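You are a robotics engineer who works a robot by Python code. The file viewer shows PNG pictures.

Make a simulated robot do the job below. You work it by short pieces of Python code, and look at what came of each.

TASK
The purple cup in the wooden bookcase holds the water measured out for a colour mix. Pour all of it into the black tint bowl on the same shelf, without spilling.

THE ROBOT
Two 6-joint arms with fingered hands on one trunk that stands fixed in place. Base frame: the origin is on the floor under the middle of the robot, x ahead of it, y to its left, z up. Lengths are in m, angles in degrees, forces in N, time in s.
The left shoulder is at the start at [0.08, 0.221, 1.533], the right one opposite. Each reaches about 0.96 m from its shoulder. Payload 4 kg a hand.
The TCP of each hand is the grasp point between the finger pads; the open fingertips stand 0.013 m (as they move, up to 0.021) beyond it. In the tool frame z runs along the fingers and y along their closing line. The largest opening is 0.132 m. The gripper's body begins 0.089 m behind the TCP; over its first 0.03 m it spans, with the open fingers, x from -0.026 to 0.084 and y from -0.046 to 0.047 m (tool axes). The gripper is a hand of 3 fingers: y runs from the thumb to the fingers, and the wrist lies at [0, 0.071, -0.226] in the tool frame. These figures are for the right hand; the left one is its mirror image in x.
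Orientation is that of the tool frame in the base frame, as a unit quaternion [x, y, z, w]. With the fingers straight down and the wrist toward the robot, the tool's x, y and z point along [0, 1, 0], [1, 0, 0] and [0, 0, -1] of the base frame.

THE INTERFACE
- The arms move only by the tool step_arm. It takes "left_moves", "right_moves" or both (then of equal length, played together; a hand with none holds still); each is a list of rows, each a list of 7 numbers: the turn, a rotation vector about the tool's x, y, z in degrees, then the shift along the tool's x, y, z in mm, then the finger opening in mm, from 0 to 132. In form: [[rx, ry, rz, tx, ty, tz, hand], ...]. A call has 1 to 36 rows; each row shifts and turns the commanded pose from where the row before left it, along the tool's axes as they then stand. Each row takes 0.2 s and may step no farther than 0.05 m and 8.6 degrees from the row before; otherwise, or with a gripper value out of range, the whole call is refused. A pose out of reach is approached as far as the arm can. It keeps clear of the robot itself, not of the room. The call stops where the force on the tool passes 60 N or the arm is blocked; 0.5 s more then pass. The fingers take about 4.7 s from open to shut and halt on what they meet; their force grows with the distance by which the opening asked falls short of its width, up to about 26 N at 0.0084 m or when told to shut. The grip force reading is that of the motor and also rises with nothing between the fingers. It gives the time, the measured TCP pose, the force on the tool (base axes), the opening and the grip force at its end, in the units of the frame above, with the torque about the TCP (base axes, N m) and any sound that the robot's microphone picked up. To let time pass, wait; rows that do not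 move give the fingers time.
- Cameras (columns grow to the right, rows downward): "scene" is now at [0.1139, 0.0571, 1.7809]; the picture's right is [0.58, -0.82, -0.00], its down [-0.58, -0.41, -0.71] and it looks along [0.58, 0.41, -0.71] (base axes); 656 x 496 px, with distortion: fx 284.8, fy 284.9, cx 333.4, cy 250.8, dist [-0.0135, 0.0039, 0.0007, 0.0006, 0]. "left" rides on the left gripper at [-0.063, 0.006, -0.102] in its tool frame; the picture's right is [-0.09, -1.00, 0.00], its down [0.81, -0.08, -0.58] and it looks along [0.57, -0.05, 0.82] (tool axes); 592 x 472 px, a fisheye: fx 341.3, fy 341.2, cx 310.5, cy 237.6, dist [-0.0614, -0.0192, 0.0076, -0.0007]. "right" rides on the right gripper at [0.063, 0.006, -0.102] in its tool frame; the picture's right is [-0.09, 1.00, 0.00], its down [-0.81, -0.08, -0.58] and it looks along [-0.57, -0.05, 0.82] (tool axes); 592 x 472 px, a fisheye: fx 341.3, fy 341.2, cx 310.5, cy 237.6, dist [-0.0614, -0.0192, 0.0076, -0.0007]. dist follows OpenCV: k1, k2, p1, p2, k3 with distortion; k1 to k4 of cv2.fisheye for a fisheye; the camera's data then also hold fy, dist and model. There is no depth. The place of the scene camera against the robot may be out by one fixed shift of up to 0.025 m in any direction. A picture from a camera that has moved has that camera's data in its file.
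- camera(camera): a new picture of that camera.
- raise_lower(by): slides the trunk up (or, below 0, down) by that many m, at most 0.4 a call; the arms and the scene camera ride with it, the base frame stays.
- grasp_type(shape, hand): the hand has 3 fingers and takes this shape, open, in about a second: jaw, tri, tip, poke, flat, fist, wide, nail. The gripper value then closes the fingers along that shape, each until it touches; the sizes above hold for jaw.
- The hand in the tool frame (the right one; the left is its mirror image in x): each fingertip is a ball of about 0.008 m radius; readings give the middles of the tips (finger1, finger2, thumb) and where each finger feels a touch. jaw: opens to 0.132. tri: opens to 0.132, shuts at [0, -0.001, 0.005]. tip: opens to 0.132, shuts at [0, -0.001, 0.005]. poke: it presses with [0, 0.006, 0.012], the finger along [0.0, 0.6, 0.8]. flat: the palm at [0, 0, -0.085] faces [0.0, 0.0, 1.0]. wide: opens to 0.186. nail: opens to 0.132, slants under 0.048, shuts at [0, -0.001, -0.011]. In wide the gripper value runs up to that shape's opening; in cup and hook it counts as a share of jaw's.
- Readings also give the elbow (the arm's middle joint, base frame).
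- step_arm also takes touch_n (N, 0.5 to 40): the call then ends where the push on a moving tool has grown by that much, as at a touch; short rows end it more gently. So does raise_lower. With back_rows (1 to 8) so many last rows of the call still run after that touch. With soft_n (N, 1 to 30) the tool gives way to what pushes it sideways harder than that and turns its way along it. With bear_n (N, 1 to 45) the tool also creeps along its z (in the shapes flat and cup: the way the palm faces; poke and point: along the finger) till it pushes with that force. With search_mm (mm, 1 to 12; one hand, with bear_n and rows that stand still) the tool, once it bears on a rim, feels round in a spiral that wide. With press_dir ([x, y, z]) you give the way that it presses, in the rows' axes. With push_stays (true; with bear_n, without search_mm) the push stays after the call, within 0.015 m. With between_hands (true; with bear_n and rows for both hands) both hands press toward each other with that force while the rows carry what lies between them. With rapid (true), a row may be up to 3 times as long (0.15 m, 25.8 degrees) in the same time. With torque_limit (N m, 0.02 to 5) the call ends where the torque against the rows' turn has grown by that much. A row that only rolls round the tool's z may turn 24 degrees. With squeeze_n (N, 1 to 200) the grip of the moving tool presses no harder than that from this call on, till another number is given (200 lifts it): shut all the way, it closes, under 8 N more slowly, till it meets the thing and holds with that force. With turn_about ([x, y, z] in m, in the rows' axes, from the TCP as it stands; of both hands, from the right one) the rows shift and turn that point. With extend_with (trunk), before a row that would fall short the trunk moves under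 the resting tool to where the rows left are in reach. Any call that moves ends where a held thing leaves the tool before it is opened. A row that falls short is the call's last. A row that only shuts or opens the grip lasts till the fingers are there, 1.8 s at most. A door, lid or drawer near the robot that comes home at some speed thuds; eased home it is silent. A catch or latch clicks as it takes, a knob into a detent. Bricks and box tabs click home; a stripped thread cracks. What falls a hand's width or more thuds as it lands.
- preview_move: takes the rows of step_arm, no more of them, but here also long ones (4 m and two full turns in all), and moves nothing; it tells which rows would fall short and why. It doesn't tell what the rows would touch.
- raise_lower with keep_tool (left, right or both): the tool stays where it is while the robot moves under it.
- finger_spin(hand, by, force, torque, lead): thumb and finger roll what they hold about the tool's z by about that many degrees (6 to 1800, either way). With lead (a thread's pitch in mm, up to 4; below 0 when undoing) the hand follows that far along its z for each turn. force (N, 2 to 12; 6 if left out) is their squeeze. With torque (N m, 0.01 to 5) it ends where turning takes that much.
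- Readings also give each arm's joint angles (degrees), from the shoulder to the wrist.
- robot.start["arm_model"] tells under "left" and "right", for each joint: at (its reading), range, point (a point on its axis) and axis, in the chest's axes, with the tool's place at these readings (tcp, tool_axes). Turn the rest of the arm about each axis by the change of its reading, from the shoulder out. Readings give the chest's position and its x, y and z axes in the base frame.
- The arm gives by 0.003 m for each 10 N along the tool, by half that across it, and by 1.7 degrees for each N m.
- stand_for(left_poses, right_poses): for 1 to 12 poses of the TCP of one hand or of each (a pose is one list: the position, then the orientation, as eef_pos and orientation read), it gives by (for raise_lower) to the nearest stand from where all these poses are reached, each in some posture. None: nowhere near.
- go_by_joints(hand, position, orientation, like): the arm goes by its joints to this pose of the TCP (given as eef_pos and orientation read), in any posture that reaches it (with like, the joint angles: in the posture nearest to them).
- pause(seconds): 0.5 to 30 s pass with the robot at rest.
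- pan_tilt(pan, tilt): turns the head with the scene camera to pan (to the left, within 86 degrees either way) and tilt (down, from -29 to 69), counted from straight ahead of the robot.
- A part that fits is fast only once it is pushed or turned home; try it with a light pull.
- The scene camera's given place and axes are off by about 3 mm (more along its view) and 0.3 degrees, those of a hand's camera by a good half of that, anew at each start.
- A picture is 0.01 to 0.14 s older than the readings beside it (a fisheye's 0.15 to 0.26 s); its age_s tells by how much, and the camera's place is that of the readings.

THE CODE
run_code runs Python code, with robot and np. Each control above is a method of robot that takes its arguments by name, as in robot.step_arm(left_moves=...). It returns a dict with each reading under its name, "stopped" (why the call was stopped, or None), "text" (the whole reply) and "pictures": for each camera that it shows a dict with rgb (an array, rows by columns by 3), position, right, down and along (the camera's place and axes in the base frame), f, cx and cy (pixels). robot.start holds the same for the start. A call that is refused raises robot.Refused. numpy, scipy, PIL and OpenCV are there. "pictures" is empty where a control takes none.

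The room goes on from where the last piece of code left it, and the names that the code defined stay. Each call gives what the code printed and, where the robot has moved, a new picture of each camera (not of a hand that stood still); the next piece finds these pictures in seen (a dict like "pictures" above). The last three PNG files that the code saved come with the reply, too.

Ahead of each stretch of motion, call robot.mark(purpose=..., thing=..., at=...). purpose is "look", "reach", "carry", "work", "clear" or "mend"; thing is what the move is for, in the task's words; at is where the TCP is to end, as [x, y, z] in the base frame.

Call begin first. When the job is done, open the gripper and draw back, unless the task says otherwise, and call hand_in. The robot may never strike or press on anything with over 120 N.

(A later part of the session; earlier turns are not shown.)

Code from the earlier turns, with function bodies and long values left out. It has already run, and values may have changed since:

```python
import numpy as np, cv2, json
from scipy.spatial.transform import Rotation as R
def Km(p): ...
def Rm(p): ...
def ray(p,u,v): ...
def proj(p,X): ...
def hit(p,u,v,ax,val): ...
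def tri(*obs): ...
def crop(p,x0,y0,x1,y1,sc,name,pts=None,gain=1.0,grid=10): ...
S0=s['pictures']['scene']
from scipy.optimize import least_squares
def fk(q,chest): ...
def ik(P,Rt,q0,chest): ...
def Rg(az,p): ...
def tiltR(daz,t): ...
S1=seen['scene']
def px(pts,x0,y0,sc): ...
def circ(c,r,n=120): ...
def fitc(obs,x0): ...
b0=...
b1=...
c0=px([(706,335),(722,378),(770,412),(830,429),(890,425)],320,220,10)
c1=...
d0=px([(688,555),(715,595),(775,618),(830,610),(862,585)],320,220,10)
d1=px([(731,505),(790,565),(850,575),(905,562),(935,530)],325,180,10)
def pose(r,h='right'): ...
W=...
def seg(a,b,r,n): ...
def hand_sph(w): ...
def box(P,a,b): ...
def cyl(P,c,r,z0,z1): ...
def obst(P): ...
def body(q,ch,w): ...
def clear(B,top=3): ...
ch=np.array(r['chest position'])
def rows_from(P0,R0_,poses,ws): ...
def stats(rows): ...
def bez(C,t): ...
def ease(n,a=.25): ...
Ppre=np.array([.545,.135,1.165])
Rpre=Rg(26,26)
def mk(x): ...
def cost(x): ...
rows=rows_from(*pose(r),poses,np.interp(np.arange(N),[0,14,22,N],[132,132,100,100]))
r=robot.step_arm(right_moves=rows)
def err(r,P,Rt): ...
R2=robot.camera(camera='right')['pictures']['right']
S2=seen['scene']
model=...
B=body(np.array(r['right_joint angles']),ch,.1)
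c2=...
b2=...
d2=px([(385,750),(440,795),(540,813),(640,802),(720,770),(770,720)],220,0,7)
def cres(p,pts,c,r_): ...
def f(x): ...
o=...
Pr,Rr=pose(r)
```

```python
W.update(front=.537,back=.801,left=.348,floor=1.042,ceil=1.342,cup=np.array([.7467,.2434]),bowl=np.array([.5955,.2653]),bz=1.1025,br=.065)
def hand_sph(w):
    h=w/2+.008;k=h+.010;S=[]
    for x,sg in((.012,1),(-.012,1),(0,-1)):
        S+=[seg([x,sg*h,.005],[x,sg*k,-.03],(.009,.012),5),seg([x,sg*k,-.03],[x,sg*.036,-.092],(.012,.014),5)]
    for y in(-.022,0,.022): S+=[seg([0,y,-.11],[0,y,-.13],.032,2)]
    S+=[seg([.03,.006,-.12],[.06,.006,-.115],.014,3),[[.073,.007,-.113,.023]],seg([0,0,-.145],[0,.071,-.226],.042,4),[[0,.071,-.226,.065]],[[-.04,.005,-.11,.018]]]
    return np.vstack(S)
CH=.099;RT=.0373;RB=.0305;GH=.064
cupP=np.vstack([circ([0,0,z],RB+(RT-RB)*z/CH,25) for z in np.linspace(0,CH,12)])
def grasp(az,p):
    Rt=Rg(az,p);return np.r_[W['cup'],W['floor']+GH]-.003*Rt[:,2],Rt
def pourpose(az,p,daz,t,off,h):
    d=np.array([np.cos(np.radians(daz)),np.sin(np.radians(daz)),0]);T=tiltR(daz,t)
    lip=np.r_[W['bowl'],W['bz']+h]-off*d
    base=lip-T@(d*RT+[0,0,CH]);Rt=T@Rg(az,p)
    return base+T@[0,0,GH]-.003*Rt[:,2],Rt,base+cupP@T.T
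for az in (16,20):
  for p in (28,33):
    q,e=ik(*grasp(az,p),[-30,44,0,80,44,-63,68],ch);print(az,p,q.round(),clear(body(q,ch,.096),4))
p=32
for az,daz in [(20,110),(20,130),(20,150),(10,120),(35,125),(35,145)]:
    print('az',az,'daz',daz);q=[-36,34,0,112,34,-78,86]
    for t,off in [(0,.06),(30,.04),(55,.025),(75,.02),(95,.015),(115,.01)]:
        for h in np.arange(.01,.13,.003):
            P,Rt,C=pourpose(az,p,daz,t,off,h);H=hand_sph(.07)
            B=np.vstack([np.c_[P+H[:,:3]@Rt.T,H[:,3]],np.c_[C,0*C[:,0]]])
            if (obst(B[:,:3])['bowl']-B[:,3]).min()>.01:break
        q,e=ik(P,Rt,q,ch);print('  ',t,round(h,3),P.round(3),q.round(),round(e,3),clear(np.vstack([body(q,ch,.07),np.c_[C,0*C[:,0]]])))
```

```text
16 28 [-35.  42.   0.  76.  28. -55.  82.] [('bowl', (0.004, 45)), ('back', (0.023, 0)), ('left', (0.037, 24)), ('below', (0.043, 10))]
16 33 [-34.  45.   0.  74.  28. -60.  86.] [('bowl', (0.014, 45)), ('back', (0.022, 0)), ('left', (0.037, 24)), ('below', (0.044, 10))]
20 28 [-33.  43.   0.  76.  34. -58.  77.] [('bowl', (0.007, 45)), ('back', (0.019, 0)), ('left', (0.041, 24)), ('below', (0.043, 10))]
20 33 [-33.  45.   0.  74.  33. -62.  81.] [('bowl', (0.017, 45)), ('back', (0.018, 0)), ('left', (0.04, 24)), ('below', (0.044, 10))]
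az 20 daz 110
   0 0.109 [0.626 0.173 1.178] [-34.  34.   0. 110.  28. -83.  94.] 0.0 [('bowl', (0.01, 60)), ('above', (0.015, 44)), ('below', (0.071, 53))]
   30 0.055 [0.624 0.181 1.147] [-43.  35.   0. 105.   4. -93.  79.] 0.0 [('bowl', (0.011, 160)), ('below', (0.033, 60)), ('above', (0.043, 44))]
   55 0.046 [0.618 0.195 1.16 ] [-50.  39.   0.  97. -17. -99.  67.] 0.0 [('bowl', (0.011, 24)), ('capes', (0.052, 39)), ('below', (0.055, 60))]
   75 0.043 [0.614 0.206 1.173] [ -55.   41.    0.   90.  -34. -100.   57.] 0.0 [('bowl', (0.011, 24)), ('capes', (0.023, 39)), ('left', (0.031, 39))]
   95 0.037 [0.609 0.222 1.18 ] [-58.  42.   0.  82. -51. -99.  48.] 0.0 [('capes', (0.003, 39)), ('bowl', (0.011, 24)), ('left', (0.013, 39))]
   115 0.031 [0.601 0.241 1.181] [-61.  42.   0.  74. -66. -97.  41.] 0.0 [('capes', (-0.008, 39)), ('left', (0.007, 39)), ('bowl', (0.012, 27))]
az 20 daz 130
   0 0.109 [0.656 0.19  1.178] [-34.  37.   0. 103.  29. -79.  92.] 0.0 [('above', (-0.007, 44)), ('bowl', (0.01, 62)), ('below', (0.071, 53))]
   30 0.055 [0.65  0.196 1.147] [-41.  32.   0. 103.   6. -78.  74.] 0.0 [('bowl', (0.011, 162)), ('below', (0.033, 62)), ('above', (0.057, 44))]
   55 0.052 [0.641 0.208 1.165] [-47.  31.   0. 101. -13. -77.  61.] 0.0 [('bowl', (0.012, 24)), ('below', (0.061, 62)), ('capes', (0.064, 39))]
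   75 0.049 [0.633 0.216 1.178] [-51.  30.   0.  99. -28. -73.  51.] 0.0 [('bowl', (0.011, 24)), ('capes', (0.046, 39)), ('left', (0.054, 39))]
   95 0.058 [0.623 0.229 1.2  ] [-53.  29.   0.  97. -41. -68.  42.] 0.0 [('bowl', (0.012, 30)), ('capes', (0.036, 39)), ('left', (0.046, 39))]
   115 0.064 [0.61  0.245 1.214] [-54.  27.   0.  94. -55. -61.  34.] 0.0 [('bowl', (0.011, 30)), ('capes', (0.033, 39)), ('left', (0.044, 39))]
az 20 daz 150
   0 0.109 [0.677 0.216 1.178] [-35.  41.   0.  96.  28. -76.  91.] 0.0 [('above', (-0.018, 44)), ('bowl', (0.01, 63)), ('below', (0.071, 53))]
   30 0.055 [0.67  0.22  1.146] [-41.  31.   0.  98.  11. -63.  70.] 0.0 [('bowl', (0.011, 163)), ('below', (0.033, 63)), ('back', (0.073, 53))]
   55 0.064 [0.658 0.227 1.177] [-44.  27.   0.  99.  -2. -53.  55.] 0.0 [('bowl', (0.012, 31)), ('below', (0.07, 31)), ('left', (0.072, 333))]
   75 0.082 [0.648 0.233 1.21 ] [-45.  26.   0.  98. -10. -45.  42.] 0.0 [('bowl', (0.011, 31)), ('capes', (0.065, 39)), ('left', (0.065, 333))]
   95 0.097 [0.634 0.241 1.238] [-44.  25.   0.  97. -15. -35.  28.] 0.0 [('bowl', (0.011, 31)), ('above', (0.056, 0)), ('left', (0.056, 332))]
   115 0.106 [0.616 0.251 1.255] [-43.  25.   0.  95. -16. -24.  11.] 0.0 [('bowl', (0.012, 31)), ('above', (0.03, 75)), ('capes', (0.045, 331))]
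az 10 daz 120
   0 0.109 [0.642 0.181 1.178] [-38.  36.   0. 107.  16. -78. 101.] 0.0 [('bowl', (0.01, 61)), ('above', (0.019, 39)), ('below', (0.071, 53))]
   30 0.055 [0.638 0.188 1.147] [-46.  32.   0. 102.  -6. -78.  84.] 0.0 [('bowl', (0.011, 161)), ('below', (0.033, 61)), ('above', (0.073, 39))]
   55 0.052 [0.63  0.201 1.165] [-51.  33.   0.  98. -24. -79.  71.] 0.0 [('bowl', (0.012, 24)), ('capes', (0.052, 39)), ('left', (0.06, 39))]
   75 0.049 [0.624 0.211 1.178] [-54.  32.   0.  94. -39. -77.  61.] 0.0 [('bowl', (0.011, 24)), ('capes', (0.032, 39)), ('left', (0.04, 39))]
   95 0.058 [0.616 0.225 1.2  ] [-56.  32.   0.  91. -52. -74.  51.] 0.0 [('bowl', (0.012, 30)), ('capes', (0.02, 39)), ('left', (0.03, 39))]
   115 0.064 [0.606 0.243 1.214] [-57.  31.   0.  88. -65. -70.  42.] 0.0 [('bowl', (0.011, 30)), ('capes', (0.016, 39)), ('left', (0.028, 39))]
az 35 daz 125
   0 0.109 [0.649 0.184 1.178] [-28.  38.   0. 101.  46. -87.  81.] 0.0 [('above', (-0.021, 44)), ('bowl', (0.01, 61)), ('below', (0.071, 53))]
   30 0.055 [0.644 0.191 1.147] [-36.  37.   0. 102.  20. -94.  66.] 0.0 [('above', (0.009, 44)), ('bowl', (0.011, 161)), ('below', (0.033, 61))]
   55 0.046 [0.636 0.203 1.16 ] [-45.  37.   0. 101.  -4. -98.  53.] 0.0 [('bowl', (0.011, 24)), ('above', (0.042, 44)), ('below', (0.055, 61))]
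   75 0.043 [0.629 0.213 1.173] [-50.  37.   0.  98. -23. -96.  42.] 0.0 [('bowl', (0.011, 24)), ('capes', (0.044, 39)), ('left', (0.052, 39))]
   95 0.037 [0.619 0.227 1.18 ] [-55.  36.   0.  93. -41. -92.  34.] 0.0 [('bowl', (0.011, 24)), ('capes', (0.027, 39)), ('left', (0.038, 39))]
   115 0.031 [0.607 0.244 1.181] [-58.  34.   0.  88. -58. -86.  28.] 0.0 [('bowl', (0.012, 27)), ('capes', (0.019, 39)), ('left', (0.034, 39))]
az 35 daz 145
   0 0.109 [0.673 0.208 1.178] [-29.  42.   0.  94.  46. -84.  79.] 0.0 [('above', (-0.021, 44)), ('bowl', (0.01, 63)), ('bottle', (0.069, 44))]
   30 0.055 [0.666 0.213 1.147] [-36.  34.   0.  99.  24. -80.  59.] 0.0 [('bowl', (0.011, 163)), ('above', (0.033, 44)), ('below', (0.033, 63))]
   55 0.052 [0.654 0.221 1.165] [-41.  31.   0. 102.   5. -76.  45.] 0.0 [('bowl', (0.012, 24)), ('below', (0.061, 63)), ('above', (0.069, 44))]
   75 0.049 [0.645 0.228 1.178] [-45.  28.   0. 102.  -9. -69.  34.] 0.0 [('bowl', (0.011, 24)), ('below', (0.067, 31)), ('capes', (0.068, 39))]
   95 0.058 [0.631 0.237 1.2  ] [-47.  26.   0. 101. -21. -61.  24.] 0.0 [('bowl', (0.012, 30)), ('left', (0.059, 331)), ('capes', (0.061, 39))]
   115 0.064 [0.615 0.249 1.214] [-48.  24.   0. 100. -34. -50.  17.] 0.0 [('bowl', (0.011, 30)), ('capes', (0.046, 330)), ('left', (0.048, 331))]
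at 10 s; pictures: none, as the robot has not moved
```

```python
AZ,PT=19,32
G,RG=grasp(AZ,PT);u=np.array([np.cos(np.radians(AZ)),np.sin(np.radians(AZ)),0])
P0,R0_=pose(r);N=14;e_=ease(N,.3)
Ps=bez([P0,P0+[.045,.035,-.006],G-.12*u+[0,0,.04],G],e_)
poses=[(P,Rg(26+(AZ-26)*min(1,1.3*a),26+(PT-26)*a)) for P,a in zip(Ps,e_)]
q=np.array(r['right_joint angles'])
for P,Rt in poses:
    q,e=ik(P,Rt,q,ch);B=body(q,ch,.1);print(P.round(3),clear(B),'cup',(cyl(B[:,:3],W['cup'],RT,1,1.142)-B[:,3]).min().round(3))
rows=rows_from(P0,R0_,poses,[100]*N);print(stats(rows));print(robot.preview_move(right_moves=rows)['text'])
inposes=poses
```

```text
[0.546 0.135 1.166] [('above', (0.056, 39)), ('bowl', (0.064, 20)), ('below', (0.102, 10))] cup 0.184
[0.551 0.139 1.165] [('above', (0.053, 39)), ('bowl', (0.06, 20)), ('below', (0.101, 10))] cup 0.178
[0.559 0.145 1.164] [('above', (0.049, 39)), ('bowl', (0.054, 20)), ('below', (0.1, 10))] cup 0.168
[0.57  0.154 1.162] [('above', (0.045, 39)), ('bowl', (0.048, 20)), ('below', (0.098, 10))] cup 0.154
[0.585 0.165 1.159] [('above', (0.044, 39)), ('bowl', (0.045, 20)), ('below', (0.095, 10))] cup 0.136
[0.601 0.176 1.155] [('bowl', (0.041, 20)), ('above', (0.046, 39)), ('below', (0.091, 10))] cup 0.118
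[0.618 0.187 1.15 ] [('bowl', (0.036, 20)), ('above', (0.048, 44)), ('below', (0.086, 10))] cup 0.099
[0.638 0.198 1.144] [('bowl', (0.03, 20)), ('above', (0.039, 44)), ('capes', (0.079, 24))] cup 0.079
[0.66  0.209 1.136] [('bowl', (0.022, 20)), ('above', (0.034, 44)), ('capes', (0.071, 24))] cup 0.057
[0.686 0.22  1.128] [('bowl', (0.017, 20)), ('above', (0.034, 44)), ('left', (0.06, 24))] cup 0.035
[0.71 0.23 1.12] [('bowl', (0.02, 23)), ('above', (0.04, 44)), ('left', (0.05, 24))] cup 0.019
[0.728 0.237 1.113] [('bowl', (0.018, 45)), ('back', (0.035, 0)), ('left', (0.043, 24))] cup 0.013
[0.74  0.241 1.109] [('bowl', (0.015, 45)), ('back', (0.023, 0)), ('left', (0.039, 24))] cup 0.012
[0.744 0.243 1.108] [('bowl', (0.014, 45)), ('back', (0.019, 0)), ('left', (0.037, 24))] cup 0.012
(14, np.float64(1.11), np.float64(29.1))
every row is in reach
right fingertips at the last pose, as now bent (base frame): [[0.77, 0.191, 1.114], [0.758, 0.187, 1.093], [0.726, 0.3, 1.104]]
at 10 s; pictures: scene
```

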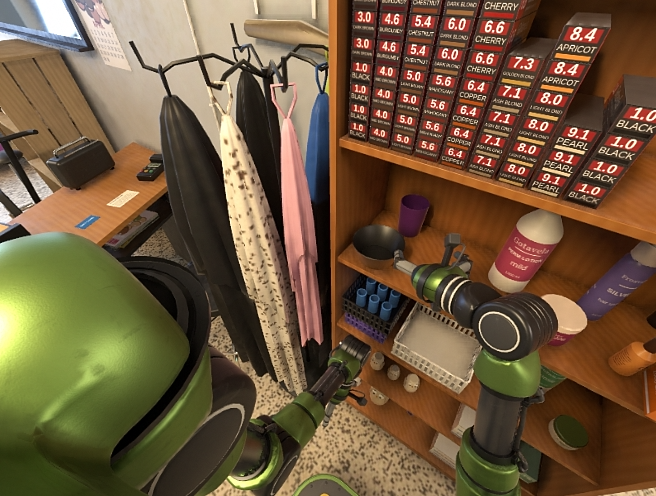

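```python
robot.mark(purpose="reach",thing="purple cup",at=G.round(4).tolist())
r=robot.step_arm(right_moves=rows)
def show(r): print('stopped',r['stopped']);print('\n'.join(l for l in r['text'].split('\n') if not l.startswith(('left','chest a','head','trunk'))))
show(r);err(r,G,RG)
R3=robot.camera(camera='right')['pictures']['right']
model=np.vstack([circ([*W['cup'],1.1414],RT,60),circ([*W['cup'],1.0427],RB,40),circ([*W['bowl'],1.1025],.0645,60)])
crop(R3,0,0,592,472,2,'a.png',gain=1.6,pts=proj(R3,model),grid=20)
```

```text
stopped None
time_s: 12.9
right_eef_pos: [0.7394, 0.2421, 1.1049]
right_orientation: [0.862, 0.145, 0.479, -0.079]
right_ft_force: [-0.8, -0.4, -0.2]
right_wrist_torque: [-0.03, 0.01, 0.03]
right_width: 0.101
right_finger_force: 0.1
right_shape: jaw
right_fingertips: [[0.0122, 0.0582, 0.0052], [-0.0112, 0.0572, 0.0057], [-0.0001, -0.0589, 0.005]]
right_joint angles: [-33.7, 43.5, 0.0, 76.8, 31.3, -61.3, 82.2]
right_elbow: [0.3198, -0.0606, 1.0887]
right joints allow a turn about the tool's z of: [60.0, -280.0]
chest position: [0.0028, 0.0025, 1.3315]
err mm [-4.9 -0.5 -2.7] deg [-0.12 -0.14  0.01]
at 13 s; pictures: scene, right, a.png
```

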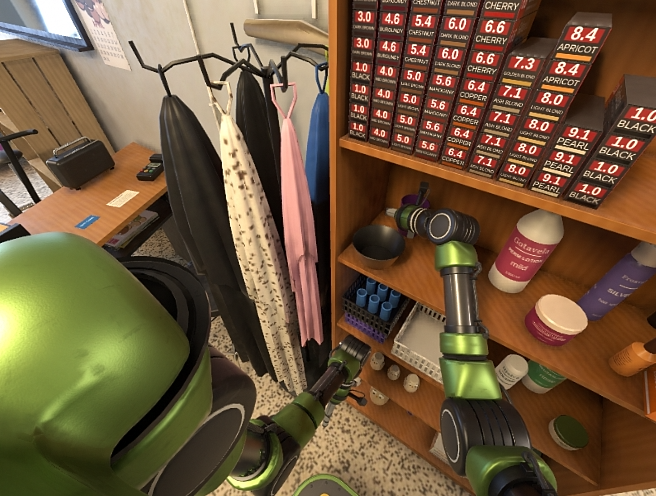

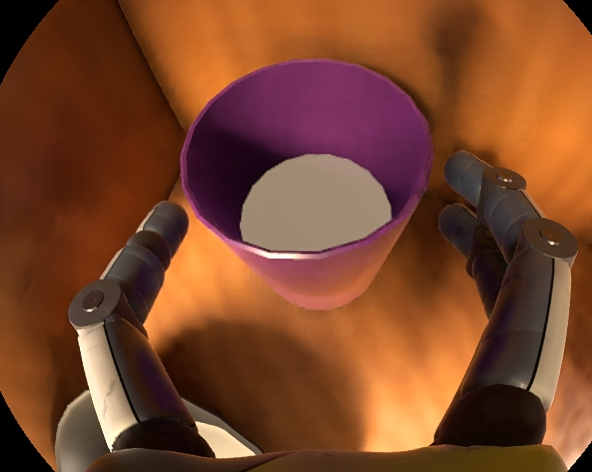

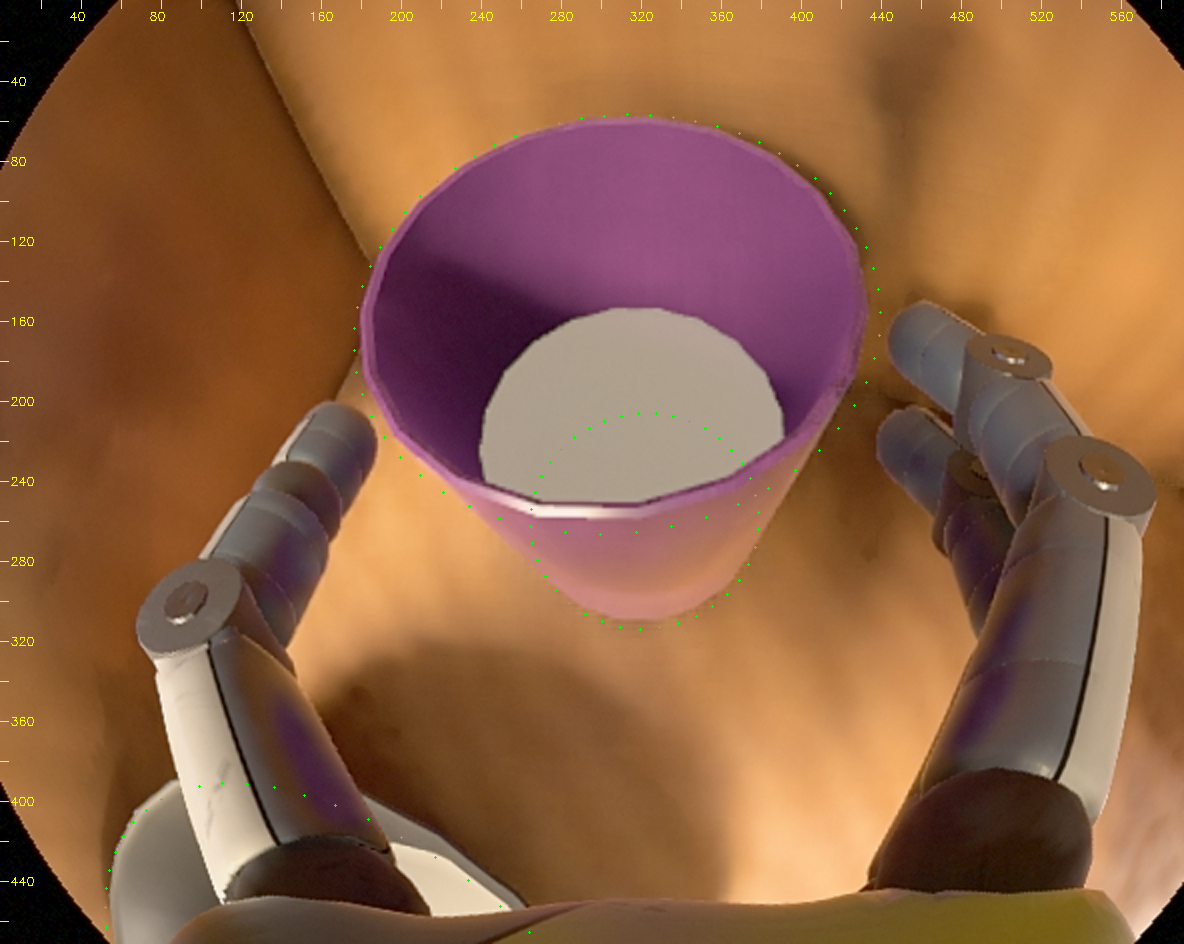

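```python
c3=px([(360,320),(376,255),(418,200),(478,158),(550,128),(630,117),(710,129),(775,162),(826,207),(857,255),(867,315),(855,372),(815,428),(740,482),(640,516),(535,518),(455,483),(390,425),(366,380)],0,0,2)
x,e=fitc([(R2,c2),(R3,c3)],[.747,.243,1.141,.037]);print(x,e)
d3=px([(570,597),(600,614),(635,620),(675,615),(710,598)],0,0,2)
print(fitc([(R2,d2),(R3,d3)],[.747,.243,1.041,.03]))
w3=px([(479,450),(487,395),(520,348),(570,318),(635,307),(700,318),(750,353),(778,400)],0,0,2)
o=least_squares(lambda y:cres(R3,w3,[x[0],x[1],y[0]],y[1]),[1.085,.031],diff_step=1e-3);print('water',o.x,np.abs(o.fun).max())
Pr,Rr=pose(r)
tips=Pr+np.array(r['right_fingertips'])@Rr.T
print('tips rel cup (along, right, z)',[(round((t[:2]-x[:2])@u[:2],4),round((t[:2]-x[:2])@Rr[:2,1],4),round(t[2],4)) for t in tips])
rimfit=x
```

```text
[0.7481 0.2447 1.14   0.0366] 2.0572954507841406
(array([0.7502, 0.2452, 1.0404, 0.0316]), np.float64(0.3683150063090675))
water [1.0902 0.0314] 1.1037935293676417
tips rel cup (along, right, z) [(np.float64(0.0018), np.float64(0.0578), np.float64(1.1127)), (np.float64(-0.0101), np.float64(0.0569), np.float64(1.0925)), (np.float64(-0.0048), np.float64(-0.0593), np.float64(1.102))]
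at 13 s; pictures: none, as the robot has not moved
```

```python
W['cup']=np.array([.7485,.2448]);W['floor']=1.041;W['bowl']=np.array([.596,.2657]);RT=.0368
G2=Pr+.0055*u+[0,0,.0015]
poses=[(Pr+(G2-Pr)*a,Rr) for a in (.5,1,1,1,1,1)]
rows=rows_from(Pr,Rr,poses,[95,90,76,0,0,0])
robot.mark(purpose="reach",thing="purple cup",at=G2.round(4).tolist())
r=robot.step_arm(right_moves=rows,squeeze_n=16)
show(r);err(r,G2,Rr)
R4=robot.camera(camera='right')['pictures']['right']
crop(R4,0,0,592,472,2,'a.png',gain=1.6,pts=proj(R4,circ(rimfit[:3],rimfit[3],60)),grid=20)
```

```text
stopped None
time_s: 15.8
right_eef_pos: [0.7471, 0.2442, 1.106]
right_orientation: [0.862, 0.145, 0.479, -0.079]
right_ft_force: [0.1, 0.0, -0.5]
right_mean force: [-0.14, 0.08, 0.03]
right_wrist_torque: [0.0, 0.03, 0.01]
right_width: 0.0633
right_finger_force: 15.8
right_shape: jaw
right_fingertips: [[0.0119, 0.0406, 0.0044], [-0.0117, 0.0405, 0.0052], [0.0002, -0.0391, 0.0038]]
right_touch: [[0.0113, 0.0362, 0.0039], [-0.0104, 0.036, 0.0057], [-0.0012, -0.0326, 0.0022]]
right_joint angles: [-33.6, 44.5, 0.0, 75.1, 31.6, -60.7, 81.7]
right_elbow: [0.3207, -0.0598, 1.0917]
right joints allow a turn about the tool's z of: [60.0, -280.0]
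chest position: [0.0029, 0.0026, 1.3315]
err mm [ 2.5  0.3 -0.4] deg [0. 0. 0.]
at 16 s; pictures: scene, right, a.png
```

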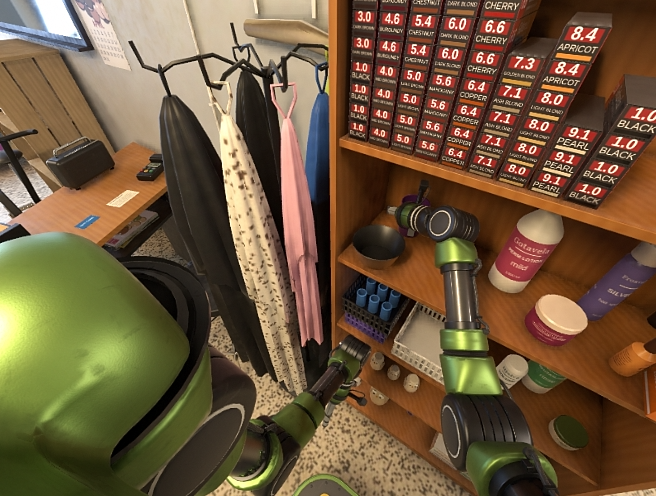

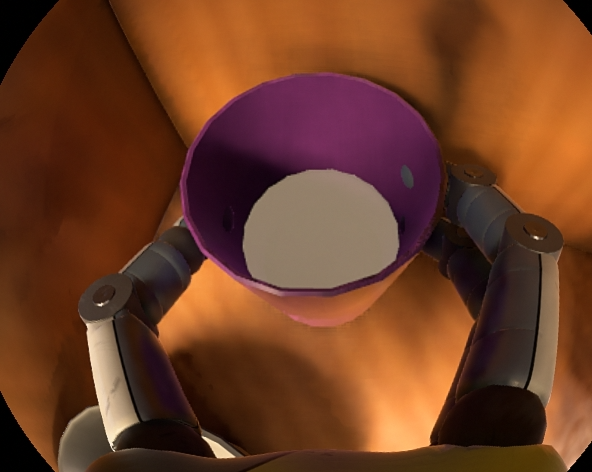

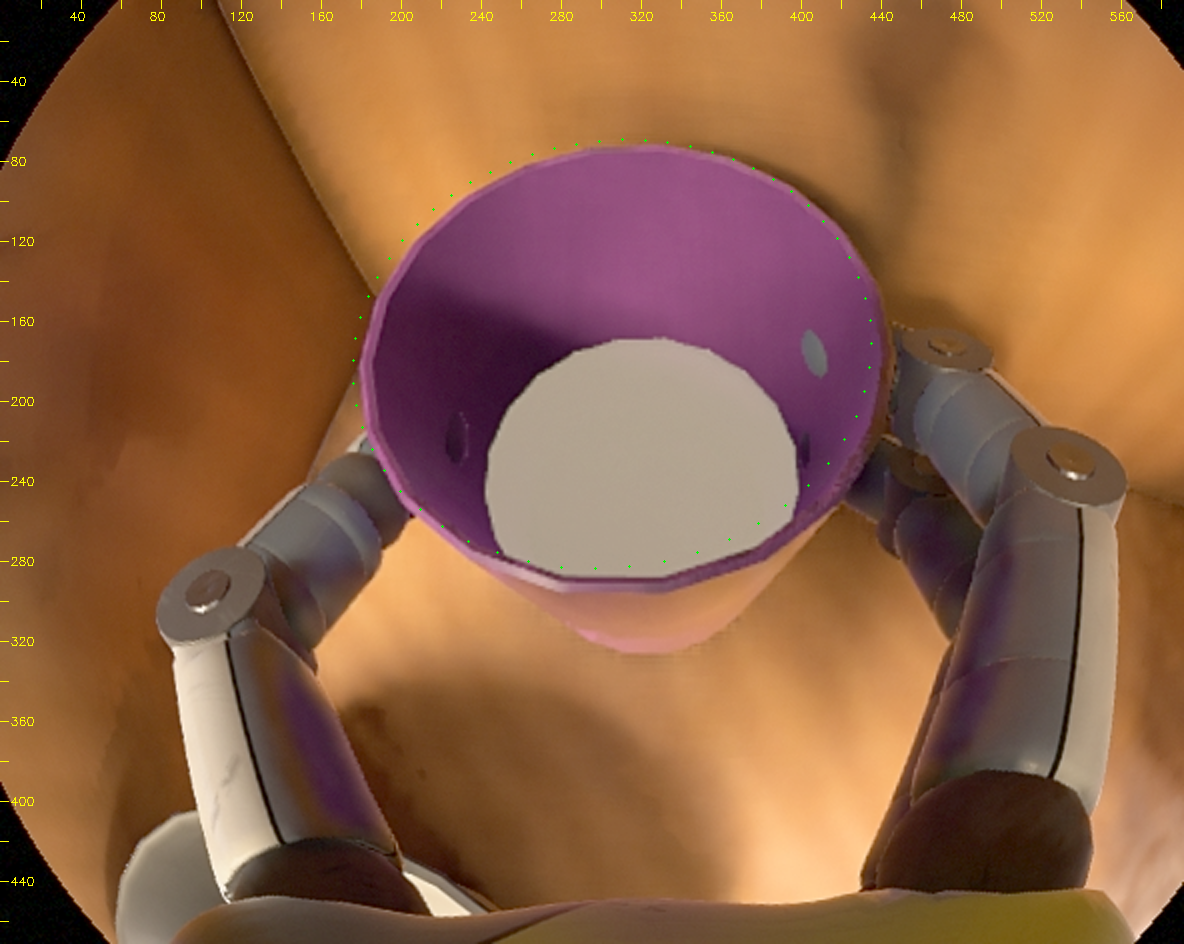

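```python
PG,RG=pose(r)
cup_t=RG.T@(np.r_[W['cup'],W['floor']]-PG)   # cup base in tool frame
Rup=RG.copy()                                  # tool orientation with the cup upright
def Rz(a): return R.from_euler('z',a,degrees=True).as_matrix()
def cup_pts(P,Rt): return P+(cup_t+cupP@Rup)@Rt.T
from scipy.interpolate import PchipInterpolator as PC
Tk=[0,40,55,75,95,112]
f_az=PC(Tk,[21,27,30,34,37,39]);f_off=PC(Tk,[.08,.036,.024,.018,.013,.009]);f_h=PC(Tk,[.06,.052,.048,.044,.038,.034])
def pour(t):
    az=float(f_az(t));daz=az+91;d=np.array([np.cos(np.radians(daz)),np.sin(np.radians(daz)),0]);T=tiltR(daz,t)
    lip=np.r_[W['bowl'],W['bz']+f_h(t)]-f_off(t)*d
    base=lip-T@(d*RT+[0,0,CH]);Rt=T@Rz(az-AZ)@Rup
    return base-Rt@cup_t,Rt
def check(poses,step=1,cup=True,w=.066):
    q=np.array(r['right_joint angles'])
    for i,(P,Rt) in enumerate(poses):
        q,e=ik(P,Rt,q,ch);C=cup_pts(P,Rt)
        if i%step==0 or i==len(poses)-1: print(i,P.round(3),q.round(),round(e,3),clear(body(q,ch,w),2),clear(np.c_[C,0*C[:,0]],2) if cup else '')
def sm(x): x=np.clip(x,0,1);return x*x*(3-2*x)
P40,R40=pour(40);N=24;e_=ease(N,.25)
Ps=bez([PG,PG+[0,0,.04],[.70,.16,1.125],[.635,.135,1.135],P40],e_)
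poses=[]
for P,a in zip(Ps,e_):
    t=40*np.clip((a-.5)/.5,0,1)**1.4;az=AZ+(27-AZ)*sm(a)
    poses.append((P,tiltR(az+91,t)@Rz(az-AZ)@Rup))
check(poses);carry=poses
rows=rows_from(PG,RG,poses,[0]*N);print(stats(rows))
pp=[pour(t) for t in np.arange(40,113,8)];check(pp)
print(robot.preview_move(right_moves=rows_from(PG,RG,poses+pp,[0]*(N+len(pp))))['text'])
```

```text
0 [0.747 0.244 1.107] [-33.  45.   0.  74.  32. -60.  81.] 0.0 [('bowl', (0.013, 45)), ('back', (0.022, 0))] [('below', (0.001, 0)), ('back', (0.015, 275))]
1 [0.747 0.244 1.109] [-33.  45.   0.  74.  32. -60.  81.] 0.0 [('bowl', (0.015, 45)), ('back', (0.022, 0))] [('below', (0.003, 0)), ('back', (0.015, 275))]
2 [0.747 0.243 1.112] [-33.  45.   0.  74.  32. -61.  82.] 0.0 [('bowl', (0.018, 45)), ('back', (0.022, 0))] [('below', (0.006, 0)), ('back', (0.016, 275))]
3 [0.746 0.242 1.116] [-33.  45.   0.  75.  32. -62.  82.] 0.0 [('bowl', (0.022, 45)), ('back', (0.023, 0))] [('below', (0.01, 0)), ('back', (0.017, 275))]
4 [0.744 0.238 1.12 ] [-33.  45.   0.  76.  32. -63.  82.] 0.0 [('back', (0.025, 0)), ('bowl', (0.027, 45))] [('below', (0.014, 0)), ('back', (0.019, 275))]
5 [0.74  0.233 1.124] [-33.  44.   0.  78.  32. -64.  82.] 0.0 [('back', (0.028, 0)), ('bowl', (0.032, 45))] [('below', (0.018, 0)), ('back', (0.022, 275))]
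6 [0.735 0.225 1.127] [-32.  43.   0.  81.  32. -66.  83.] 0.0 [('above', (0.03, 44)), ('back', (0.033, 0))] [('below', (0.021, 0)), ('back', (0.028, 275))]
7 [0.728 0.217 1.129] [-32.  42.   0.  83.  33. -67.  83.] 0.0 [('above', (0.028, 44)), ('bowl', (0.038, 24))] [('below', (0.023, 0)), ('back', (0.034, 275))]
8 [0.721 0.208 1.131] [-31.  41.   0.  86.  34. -69.  83.] 0.0 [('above', (0.026, 44)), ('bowl', (0.036, 24))] [('below', (0.025, 0)), ('bowl', (0.041, 110))]
9 [0.712 0.199 1.132] [-31.  39.   0.  89.  34. -71.  83.] 0.0 [('above', (0.025, 44)), ('bowl', (0.035, 23))] [('below', (0.026, 0)), ('bowl', (0.037, 110))]
10 [0.704 0.19  1.133] [-30.  38.   0.  92.  35. -73.  83.] 0.0 [('above', (0.025, 44)), ('bowl', (0.033, 22))] [('below', (0.027, 0)), ('bowl', (0.035, 109))]
11 [0.694 0.182 1.133] [-30.  37.   0.  95.  36. -74.  83.] 0.0 [('above', (0.024, 44)), ('bowl', (0.031, 22))] [('below', (0.027, 0)), ('bowl', (0.032, 109))]
12 [0.685 0.175 1.134] [-30.  36.   0.  98.  35. -77.  83.] 0.0 [('above', (0.021, 44)), ('bowl', (0.029, 21))] [('below', (0.027, 7)), ('bowl', (0.031, 109))]
13 [0.676 0.169 1.135] [-30.  35.   0. 100.  33. -80.  82.] 0.0 [('above', (0.018, 44)), ('bowl', (0.026, 21))] [('below', (0.027, 7)), ('bowl', (0.03, 108))]
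14 [0.667 0.165 1.136] [-31.  34.   0. 102.  31. -82.  81.] 0.0 [('above', (0.016, 44)), ('bowl', (0.023, 20))] [('below', (0.026, 7)), ('bowl', (0.029, 133))]
15 [0.658 0.163 1.138] [-32.  34.   0. 104.  27. -85.  79.] 0.0 [('above', (0.015, 44)), ('bowl', (0.02, 20))] [('below', (0.027, 7)), ('bowl', (0.028, 133))]
16 [0.651 0.163 1.14 ] [-33.  34.   0. 105.  24. -88.  77.] 0.0 [('bowl', (0.017, 20)), ('above', (0.017, 44))] [('bowl', (0.027, 132)), ('below', (0.028, 7))]
17 [0.644 0.166 1.142] [-35.  34.   0. 106.  19. -90.  75.] 0.0 [('bowl', (0.014, 20)), ('above', (0.02, 44))] [('bowl', (0.024, 132)), ('below', (0.03, 7))]
18 [0.64  0.17  1.145] [-37.  34.   0. 106.  15. -92.  73.] 0.0 [('bowl', (0.013, 20)), ('above', (0.024, 44))] [('bowl', (0.022, 132)), ('below', (0.032, 7))]
19 [0.637 0.176 1.147] [-39.  35.   0. 105.  11. -94.  71.] 0.0 [('bowl', (0.012, 20)), ('above', (0.028, 44))] [('bowl', (0.019, 132)), ('below', (0.035, 7))]
20 [0.636 0.181 1.149] [-41.  35.   0. 104.   7. -94.  69.] 0.0 [('bowl', (0.012, 20)), ('above', (0.032, 44))] [('bowl', (0.017, 132)), ('below', (0.038, 7))]
21 [0.635 0.185 1.151] [-42.  36.   0. 103.   5. -95.  68.] 0.0 [('bowl', (0.012, 20)), ('above', (0.034, 44))] [('bowl', (0.016, 132)), ('below', (0.04, 7))]
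22 [0.635 0.188 1.152] [-42.  36.   0. 103.   3. -95.  68.] 0.0 [('bowl', (0.012, 20)), ('above', (0.035, 44))] [('bowl', (0.015, 132)), ('below', (0.041, 7))]
23 [0.635 0.189 1.152] [-43.  36.   0. 102.   3. -95.  67.] 0.0 [('bowl', (0.012, 20)), ('above', (0.036, 44))] [('bowl', (0.015, 132)), ('below', (0.042, 7))]
(24, np.float64(5.12), np.float64(12.5))
0 [0.635 0.189 1.152] [-43.  36.   0. 102.   3. -95.  67.] 0.0 [('bowl', (0.012, 20)), ('above', (0.036, 44))] [('bowl', (0.015, 132)), ('below', (0.042, 7))]
1 [0.633 0.197 1.157] [-45.  37.   0. 101.  -3. -96.  62.] 0.0 [('bowl', (0.013, 20)), ('above', (0.043, 44))] [('bowl', (0.017, 107)), ('below', (0.05, 7))]
2 [0.632 0.203 1.162] [-47.  38.   0. 100.  -9. -97.  56.] 0.0 [('bowl', (0.013, 24)), ('above', (0.052, 44))] [('bowl', (0.021, 107)), ('below', (0.059, 7))]
3 [0.631 0.208 1.167] [-48.  38.   0.  99. -15. -97.  50.] 0.0 [('bowl', (0.013, 24)), ('capes', (0.051, 39))] [('bowl', (0.026, 132)), ('below', (0.07, 7))]
4 [0.63  0.213 1.172] [-50.  37.   0.  98. -21. -96.  45.] 0.0 [('bowl', (0.013, 24)), ('capes', (0.044, 39))] [('bowl', (0.032, 132)), ('below', (0.082, 7))]
5 [0.628 0.219 1.176] [-51.  37.   0.  97. -27. -94.  40.] 0.0 [('bowl', (0.013, 24)), ('capes', (0.038, 39))] [('bowl', (0.037, 132)), ('left', (0.079, 277))]
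6 [0.625 0.225 1.178] [-53.  36.   0.  96. -33. -92.  35.] 0.0 [('bowl', (0.013, 24)), ('capes', (0.033, 39))] [('bowl', (0.04, 282)), ('left', (0.073, 277))]
7 [0.621 0.231 1.18 ] [-54.  35.   0.  95. -39. -89.  31.] 0.0 [('bowl', (0.013, 24)), ('capes', (0.03, 39))] [('bowl', (0.037, 282)), ('left', (0.066, 276))]
8 [0.617 0.238 1.182] [-55.  34.   0.  94. -45. -86.  28.] 0.0 [('bowl', (0.014, 24)), ('capes', (0.028, 39))] [('bowl', (0.035, 282)), ('left', (0.059, 275))]
9 [0.612 0.244 1.183] [-56.  32.   0.  92. -51. -82.  25.] 0.0 [('bowl', (0.014, 28)), ('capes', (0.028, 39))] [('bowl', (0.034, 282)), ('left', (0.052, 275))]
every row is in reach
right fingertips at the last pose, as now bent (base frame): [[0.605, 0.268, 1.221], [0.608, 0.245, 1.228], [0.626, 0.234, 1.15]]
at 16 s; pictures: scene
```

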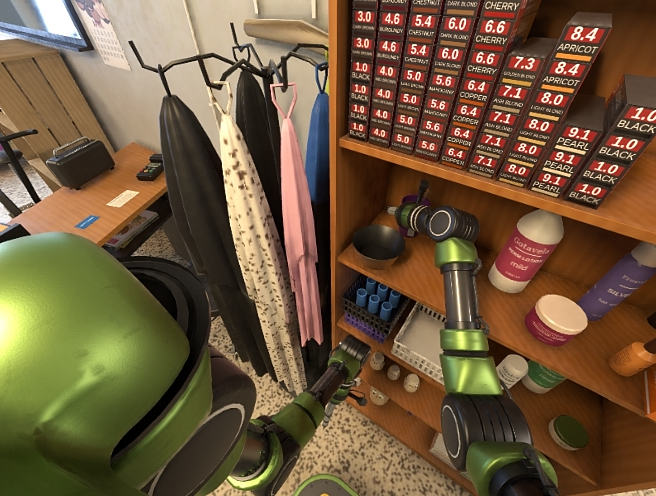

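```python
robot.mark(purpose="carry",thing="purple cup",at=P40.round(4).tolist())
r=robot.step_arm(right_moves=rows)
show(r);err(r,P40,R40)
def view(r):
    Rc=robot.camera(camera='right')['pictures']['right'];Sc=robot.camera(camera='scene')['pictures']['scene']
    P,Rt=pose(r);C=cup_pts(P,Rt)
    model=np.vstack([P+(cup_t+circ([0,0,CH],RT,60)@Rup)@Rt.T,C[:25],circ([*W['bowl'],W['bz']],.0645,80)])
    crop(Rc,0,0,592,472,2,'a.png',gain=1.5,pts=proj(Rc,model),grid=20)
    crop(Sc,300,140,460,290,7,'b.png',gain=1.5,pts=proj(Sc,model))
    return Rc,Sc
R5,S5=view(r)
```

```text
stopped None
time_s: 21.0
right_eef_pos: [0.6356, 0.1895, 1.1558]
right_orientation: [0.758, 0.353, 0.517, 0.182]
right_ft_force: [0.4, -0.4, -1.4]
right_wrist_torque: [0.03, 0.0, 0.05]
right_width: 0.0632
right_finger_force: 16.4
right_shape: jaw
right_fingertips: [[0.0119, 0.0406, 0.0044], [-0.0117, 0.0405, 0.0052], [0.0002, -0.0391, 0.0038]]
right_touch: [[0.0109, 0.0364, 0.0032], [-0.0097, 0.0362, 0.0055], [-0.0008, -0.0331, 0.0019]]
right_joint angles: [-42.5, 36.6, 0.0, 103.3, 3.0, -95.8, 67.5]
right_elbow: [0.2667, -0.0484, 1.0522]
right joints allow a turn about the tool's z of: [90.0, -40.0]
chest position: [0.0026, 0.0026, 1.3315]
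err mm [0.5 0.5 3.6] deg [0.15 0.29 0.03]
at 21 s; pictures: scene, right, a.png, b.png
```

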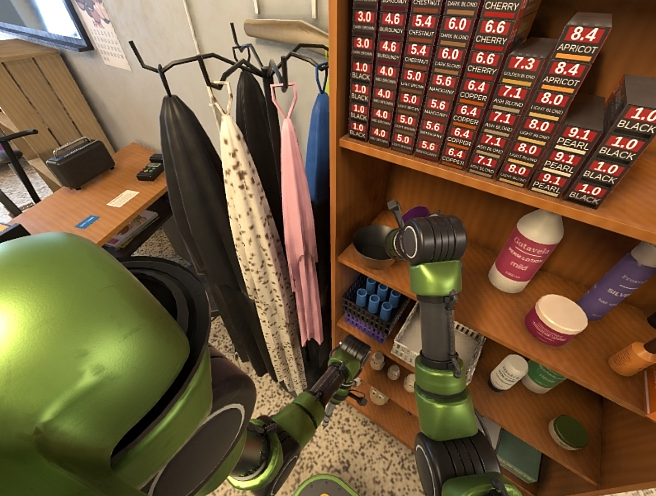

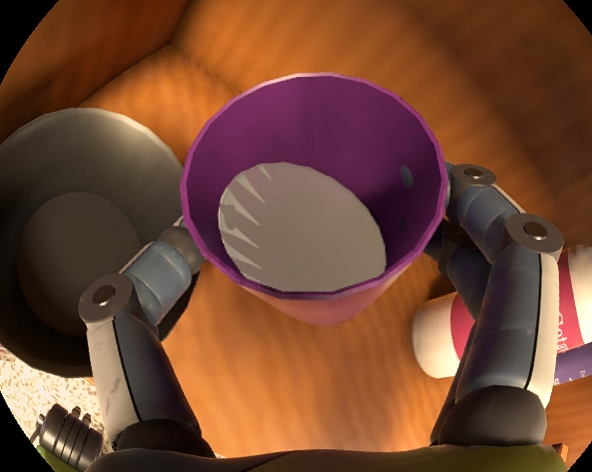

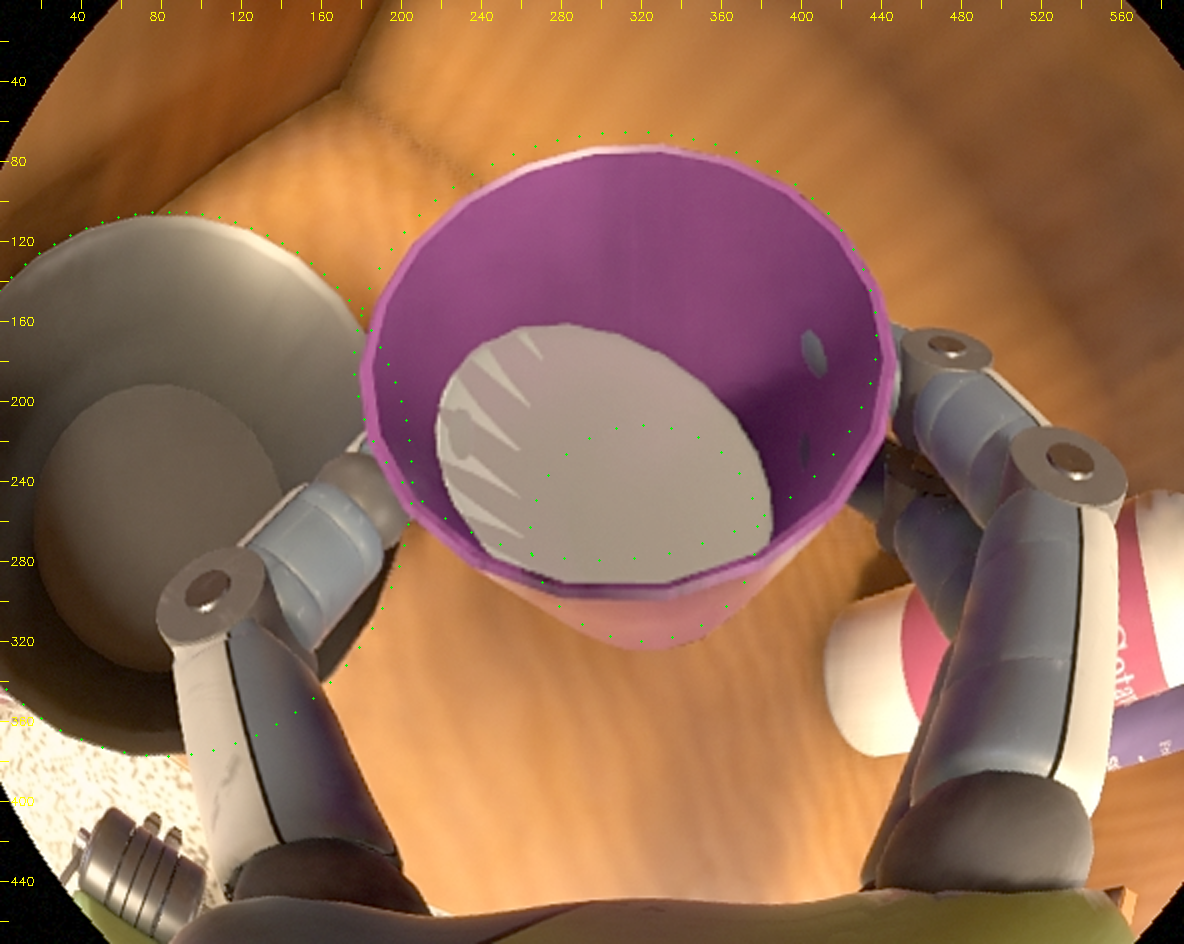

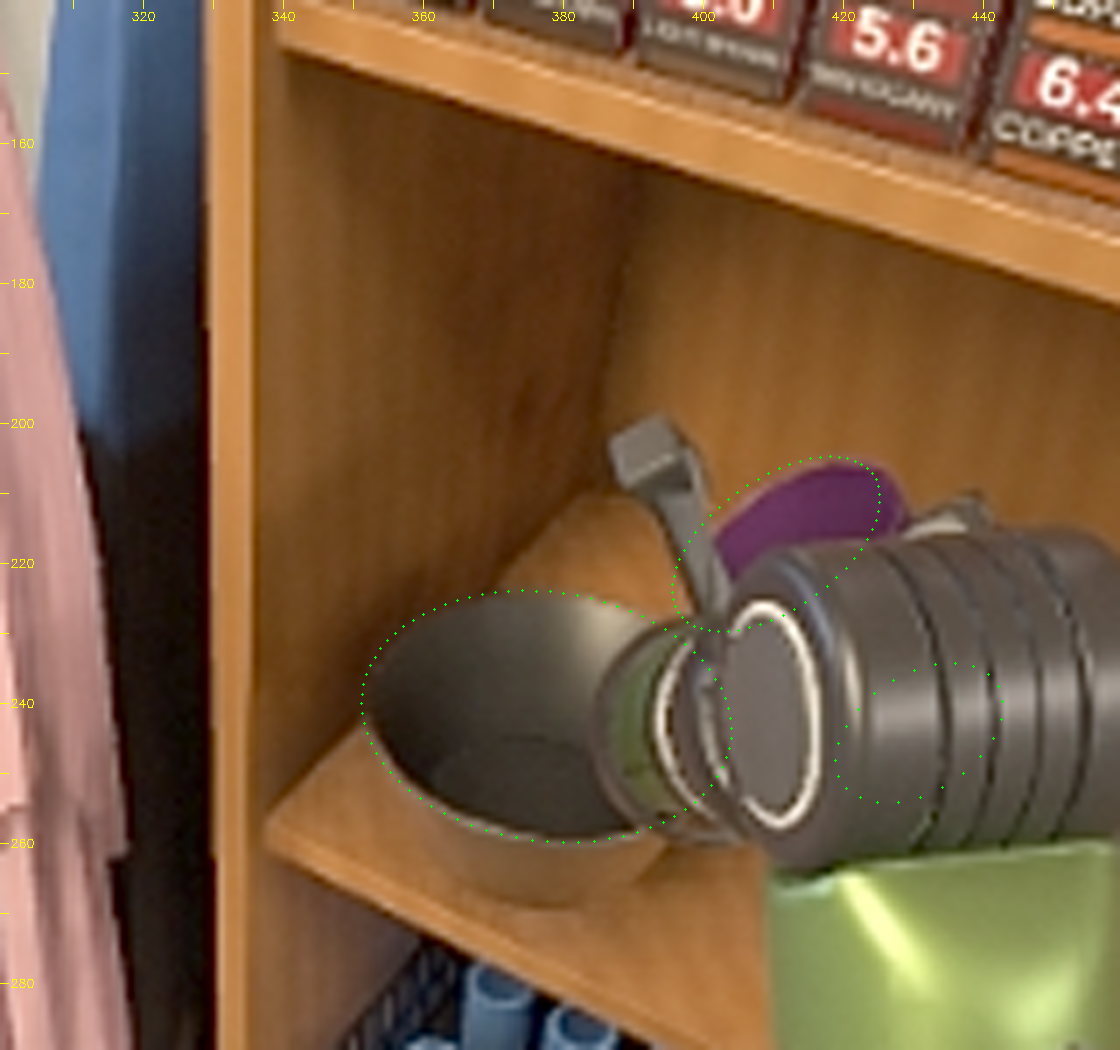

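```python
f_off=PC(Tk,[.08,.036,.020,.016,.012,.008])
tt=np.r_[42,46,50,53,np.linspace(55,88,26),90.5,94.5,99.5,104.5,108.5,110]
P0,R0_=pose(r);dP=P0-P40
poses=[(pour(t)[0]+dP*max(0,1-i/8),pour(t)[1]) for i,t in enumerate(tt)]
check(poses,5)
rows=rows_from(P0,R0_,poses,[0]*len(poses));print(stats(rows))
robot.mark(purpose="work",thing="water from the purple cup into the black tint bowl",at=poses[-1][0].round(4).tolist())
r=robot.step_arm(right_moves=rows);print(r['stopped'])
if r['stopped'] is None: r=robot.pause(seconds=1.5)
show(r);err(r,*poses[-1])
R6,S6=view(r)
```

```text
0 [0.635 0.192 1.157] [-43.  37.   0. 102.   1. -96.  66.] 0.0 [('bowl', (0.016, 20)), ('above', (0.035, 44))] [('bowl', (0.017, 107)), ('below', (0.047, 7))]
5 [0.63  0.207 1.163] [-47.  38.   0.  99. -10. -97.  56.] 0.0 [('bowl', (0.015, 24)), ('above', (0.053, 44))] [('bowl', (0.02, 107)), ('below', (0.061, 7))]
10 [0.63  0.21  1.166] [-48.  38.   0.  99. -15. -97.  51.] 0.0 [('bowl', (0.013, 24)), ('capes', (0.05, 39))] [('bowl', (0.024, 107)), ('below', (0.069, 7))]
15 [0.629 0.214 1.17 ] [-50.  37.   0.  98. -20. -96.  47.] 0.0 [('bowl', (0.013, 24)), ('capes', (0.044, 39))] [('bowl', (0.03, 107)), ('below', (0.078, 7))]
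20 [0.628 0.218 1.174] [-51.  37.   0.  97. -24. -95.  42.] 0.0 [('bowl', (0.013, 24)), ('capes', (0.039, 39))] [('bowl', (0.034, 132)), ('left', (0.08, 278))]
25 [0.626 0.222 1.177] [-52.  36.   0.  96. -29. -93.  38.] 0.0 [('bowl', (0.013, 24)), ('capes', (0.035, 39))] [('bowl', (0.038, 132)), ('left', (0.075, 277))]
30 [0.623 0.228 1.179] [-53.  36.   0.  95. -35. -91.  34.] 0.0 [('bowl', (0.013, 24)), ('capes', (0.032, 39))] [('bowl', (0.039, 282)), ('left', (0.07, 276))]
35 [0.613 0.243 1.183] [-56.  33.   0.  93. -50. -83.  26.] 0.0 [('bowl', (0.015, 28)), ('capes', (0.027, 39))] [('bowl', (0.034, 282)), ('left', (0.053, 275))]
(36, np.float64(5.04), np.float64(5.6))
None
stopped None
time_s: 30.2
right_eef_pos: [0.6125, 0.244, 1.1803]
right_orientation: [0.333, 0.539, 0.512, 0.581]
right_ft_force: [-0.3, -0.6, -1.4]
right_mean force: [0.07, 0.09, -0.38]
right_wrist_torque: [0.0, 0.01, 0.0]
right_width: 0.0632
right_finger_force: 15.8
right_shape: jaw
right_fingertips: [[0.0119, 0.0406, 0.0044], [-0.0117, 0.0405, 0.0052], [0.0002, -0.0391, 0.0038]]
right_touch: [[0.0112, 0.0367, 0.0022], [-0.011, 0.0359, 0.0066], [-0.001, -0.0329, 0.0018]]
right_joint angles: [-56.4, 32.2, 0.0, 93.4, -50.2, -83.4, 25.8]
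right_elbow: [0.2107, -0.0295, 1.0352]
chest position: [0.0024, 0.0014, 1.3325]
err mm [-0.1  0.7 -2.9] deg [-0.05 -0.14 -0.07]
at 30 s; pictures: scene, right, a.png, b.png
```

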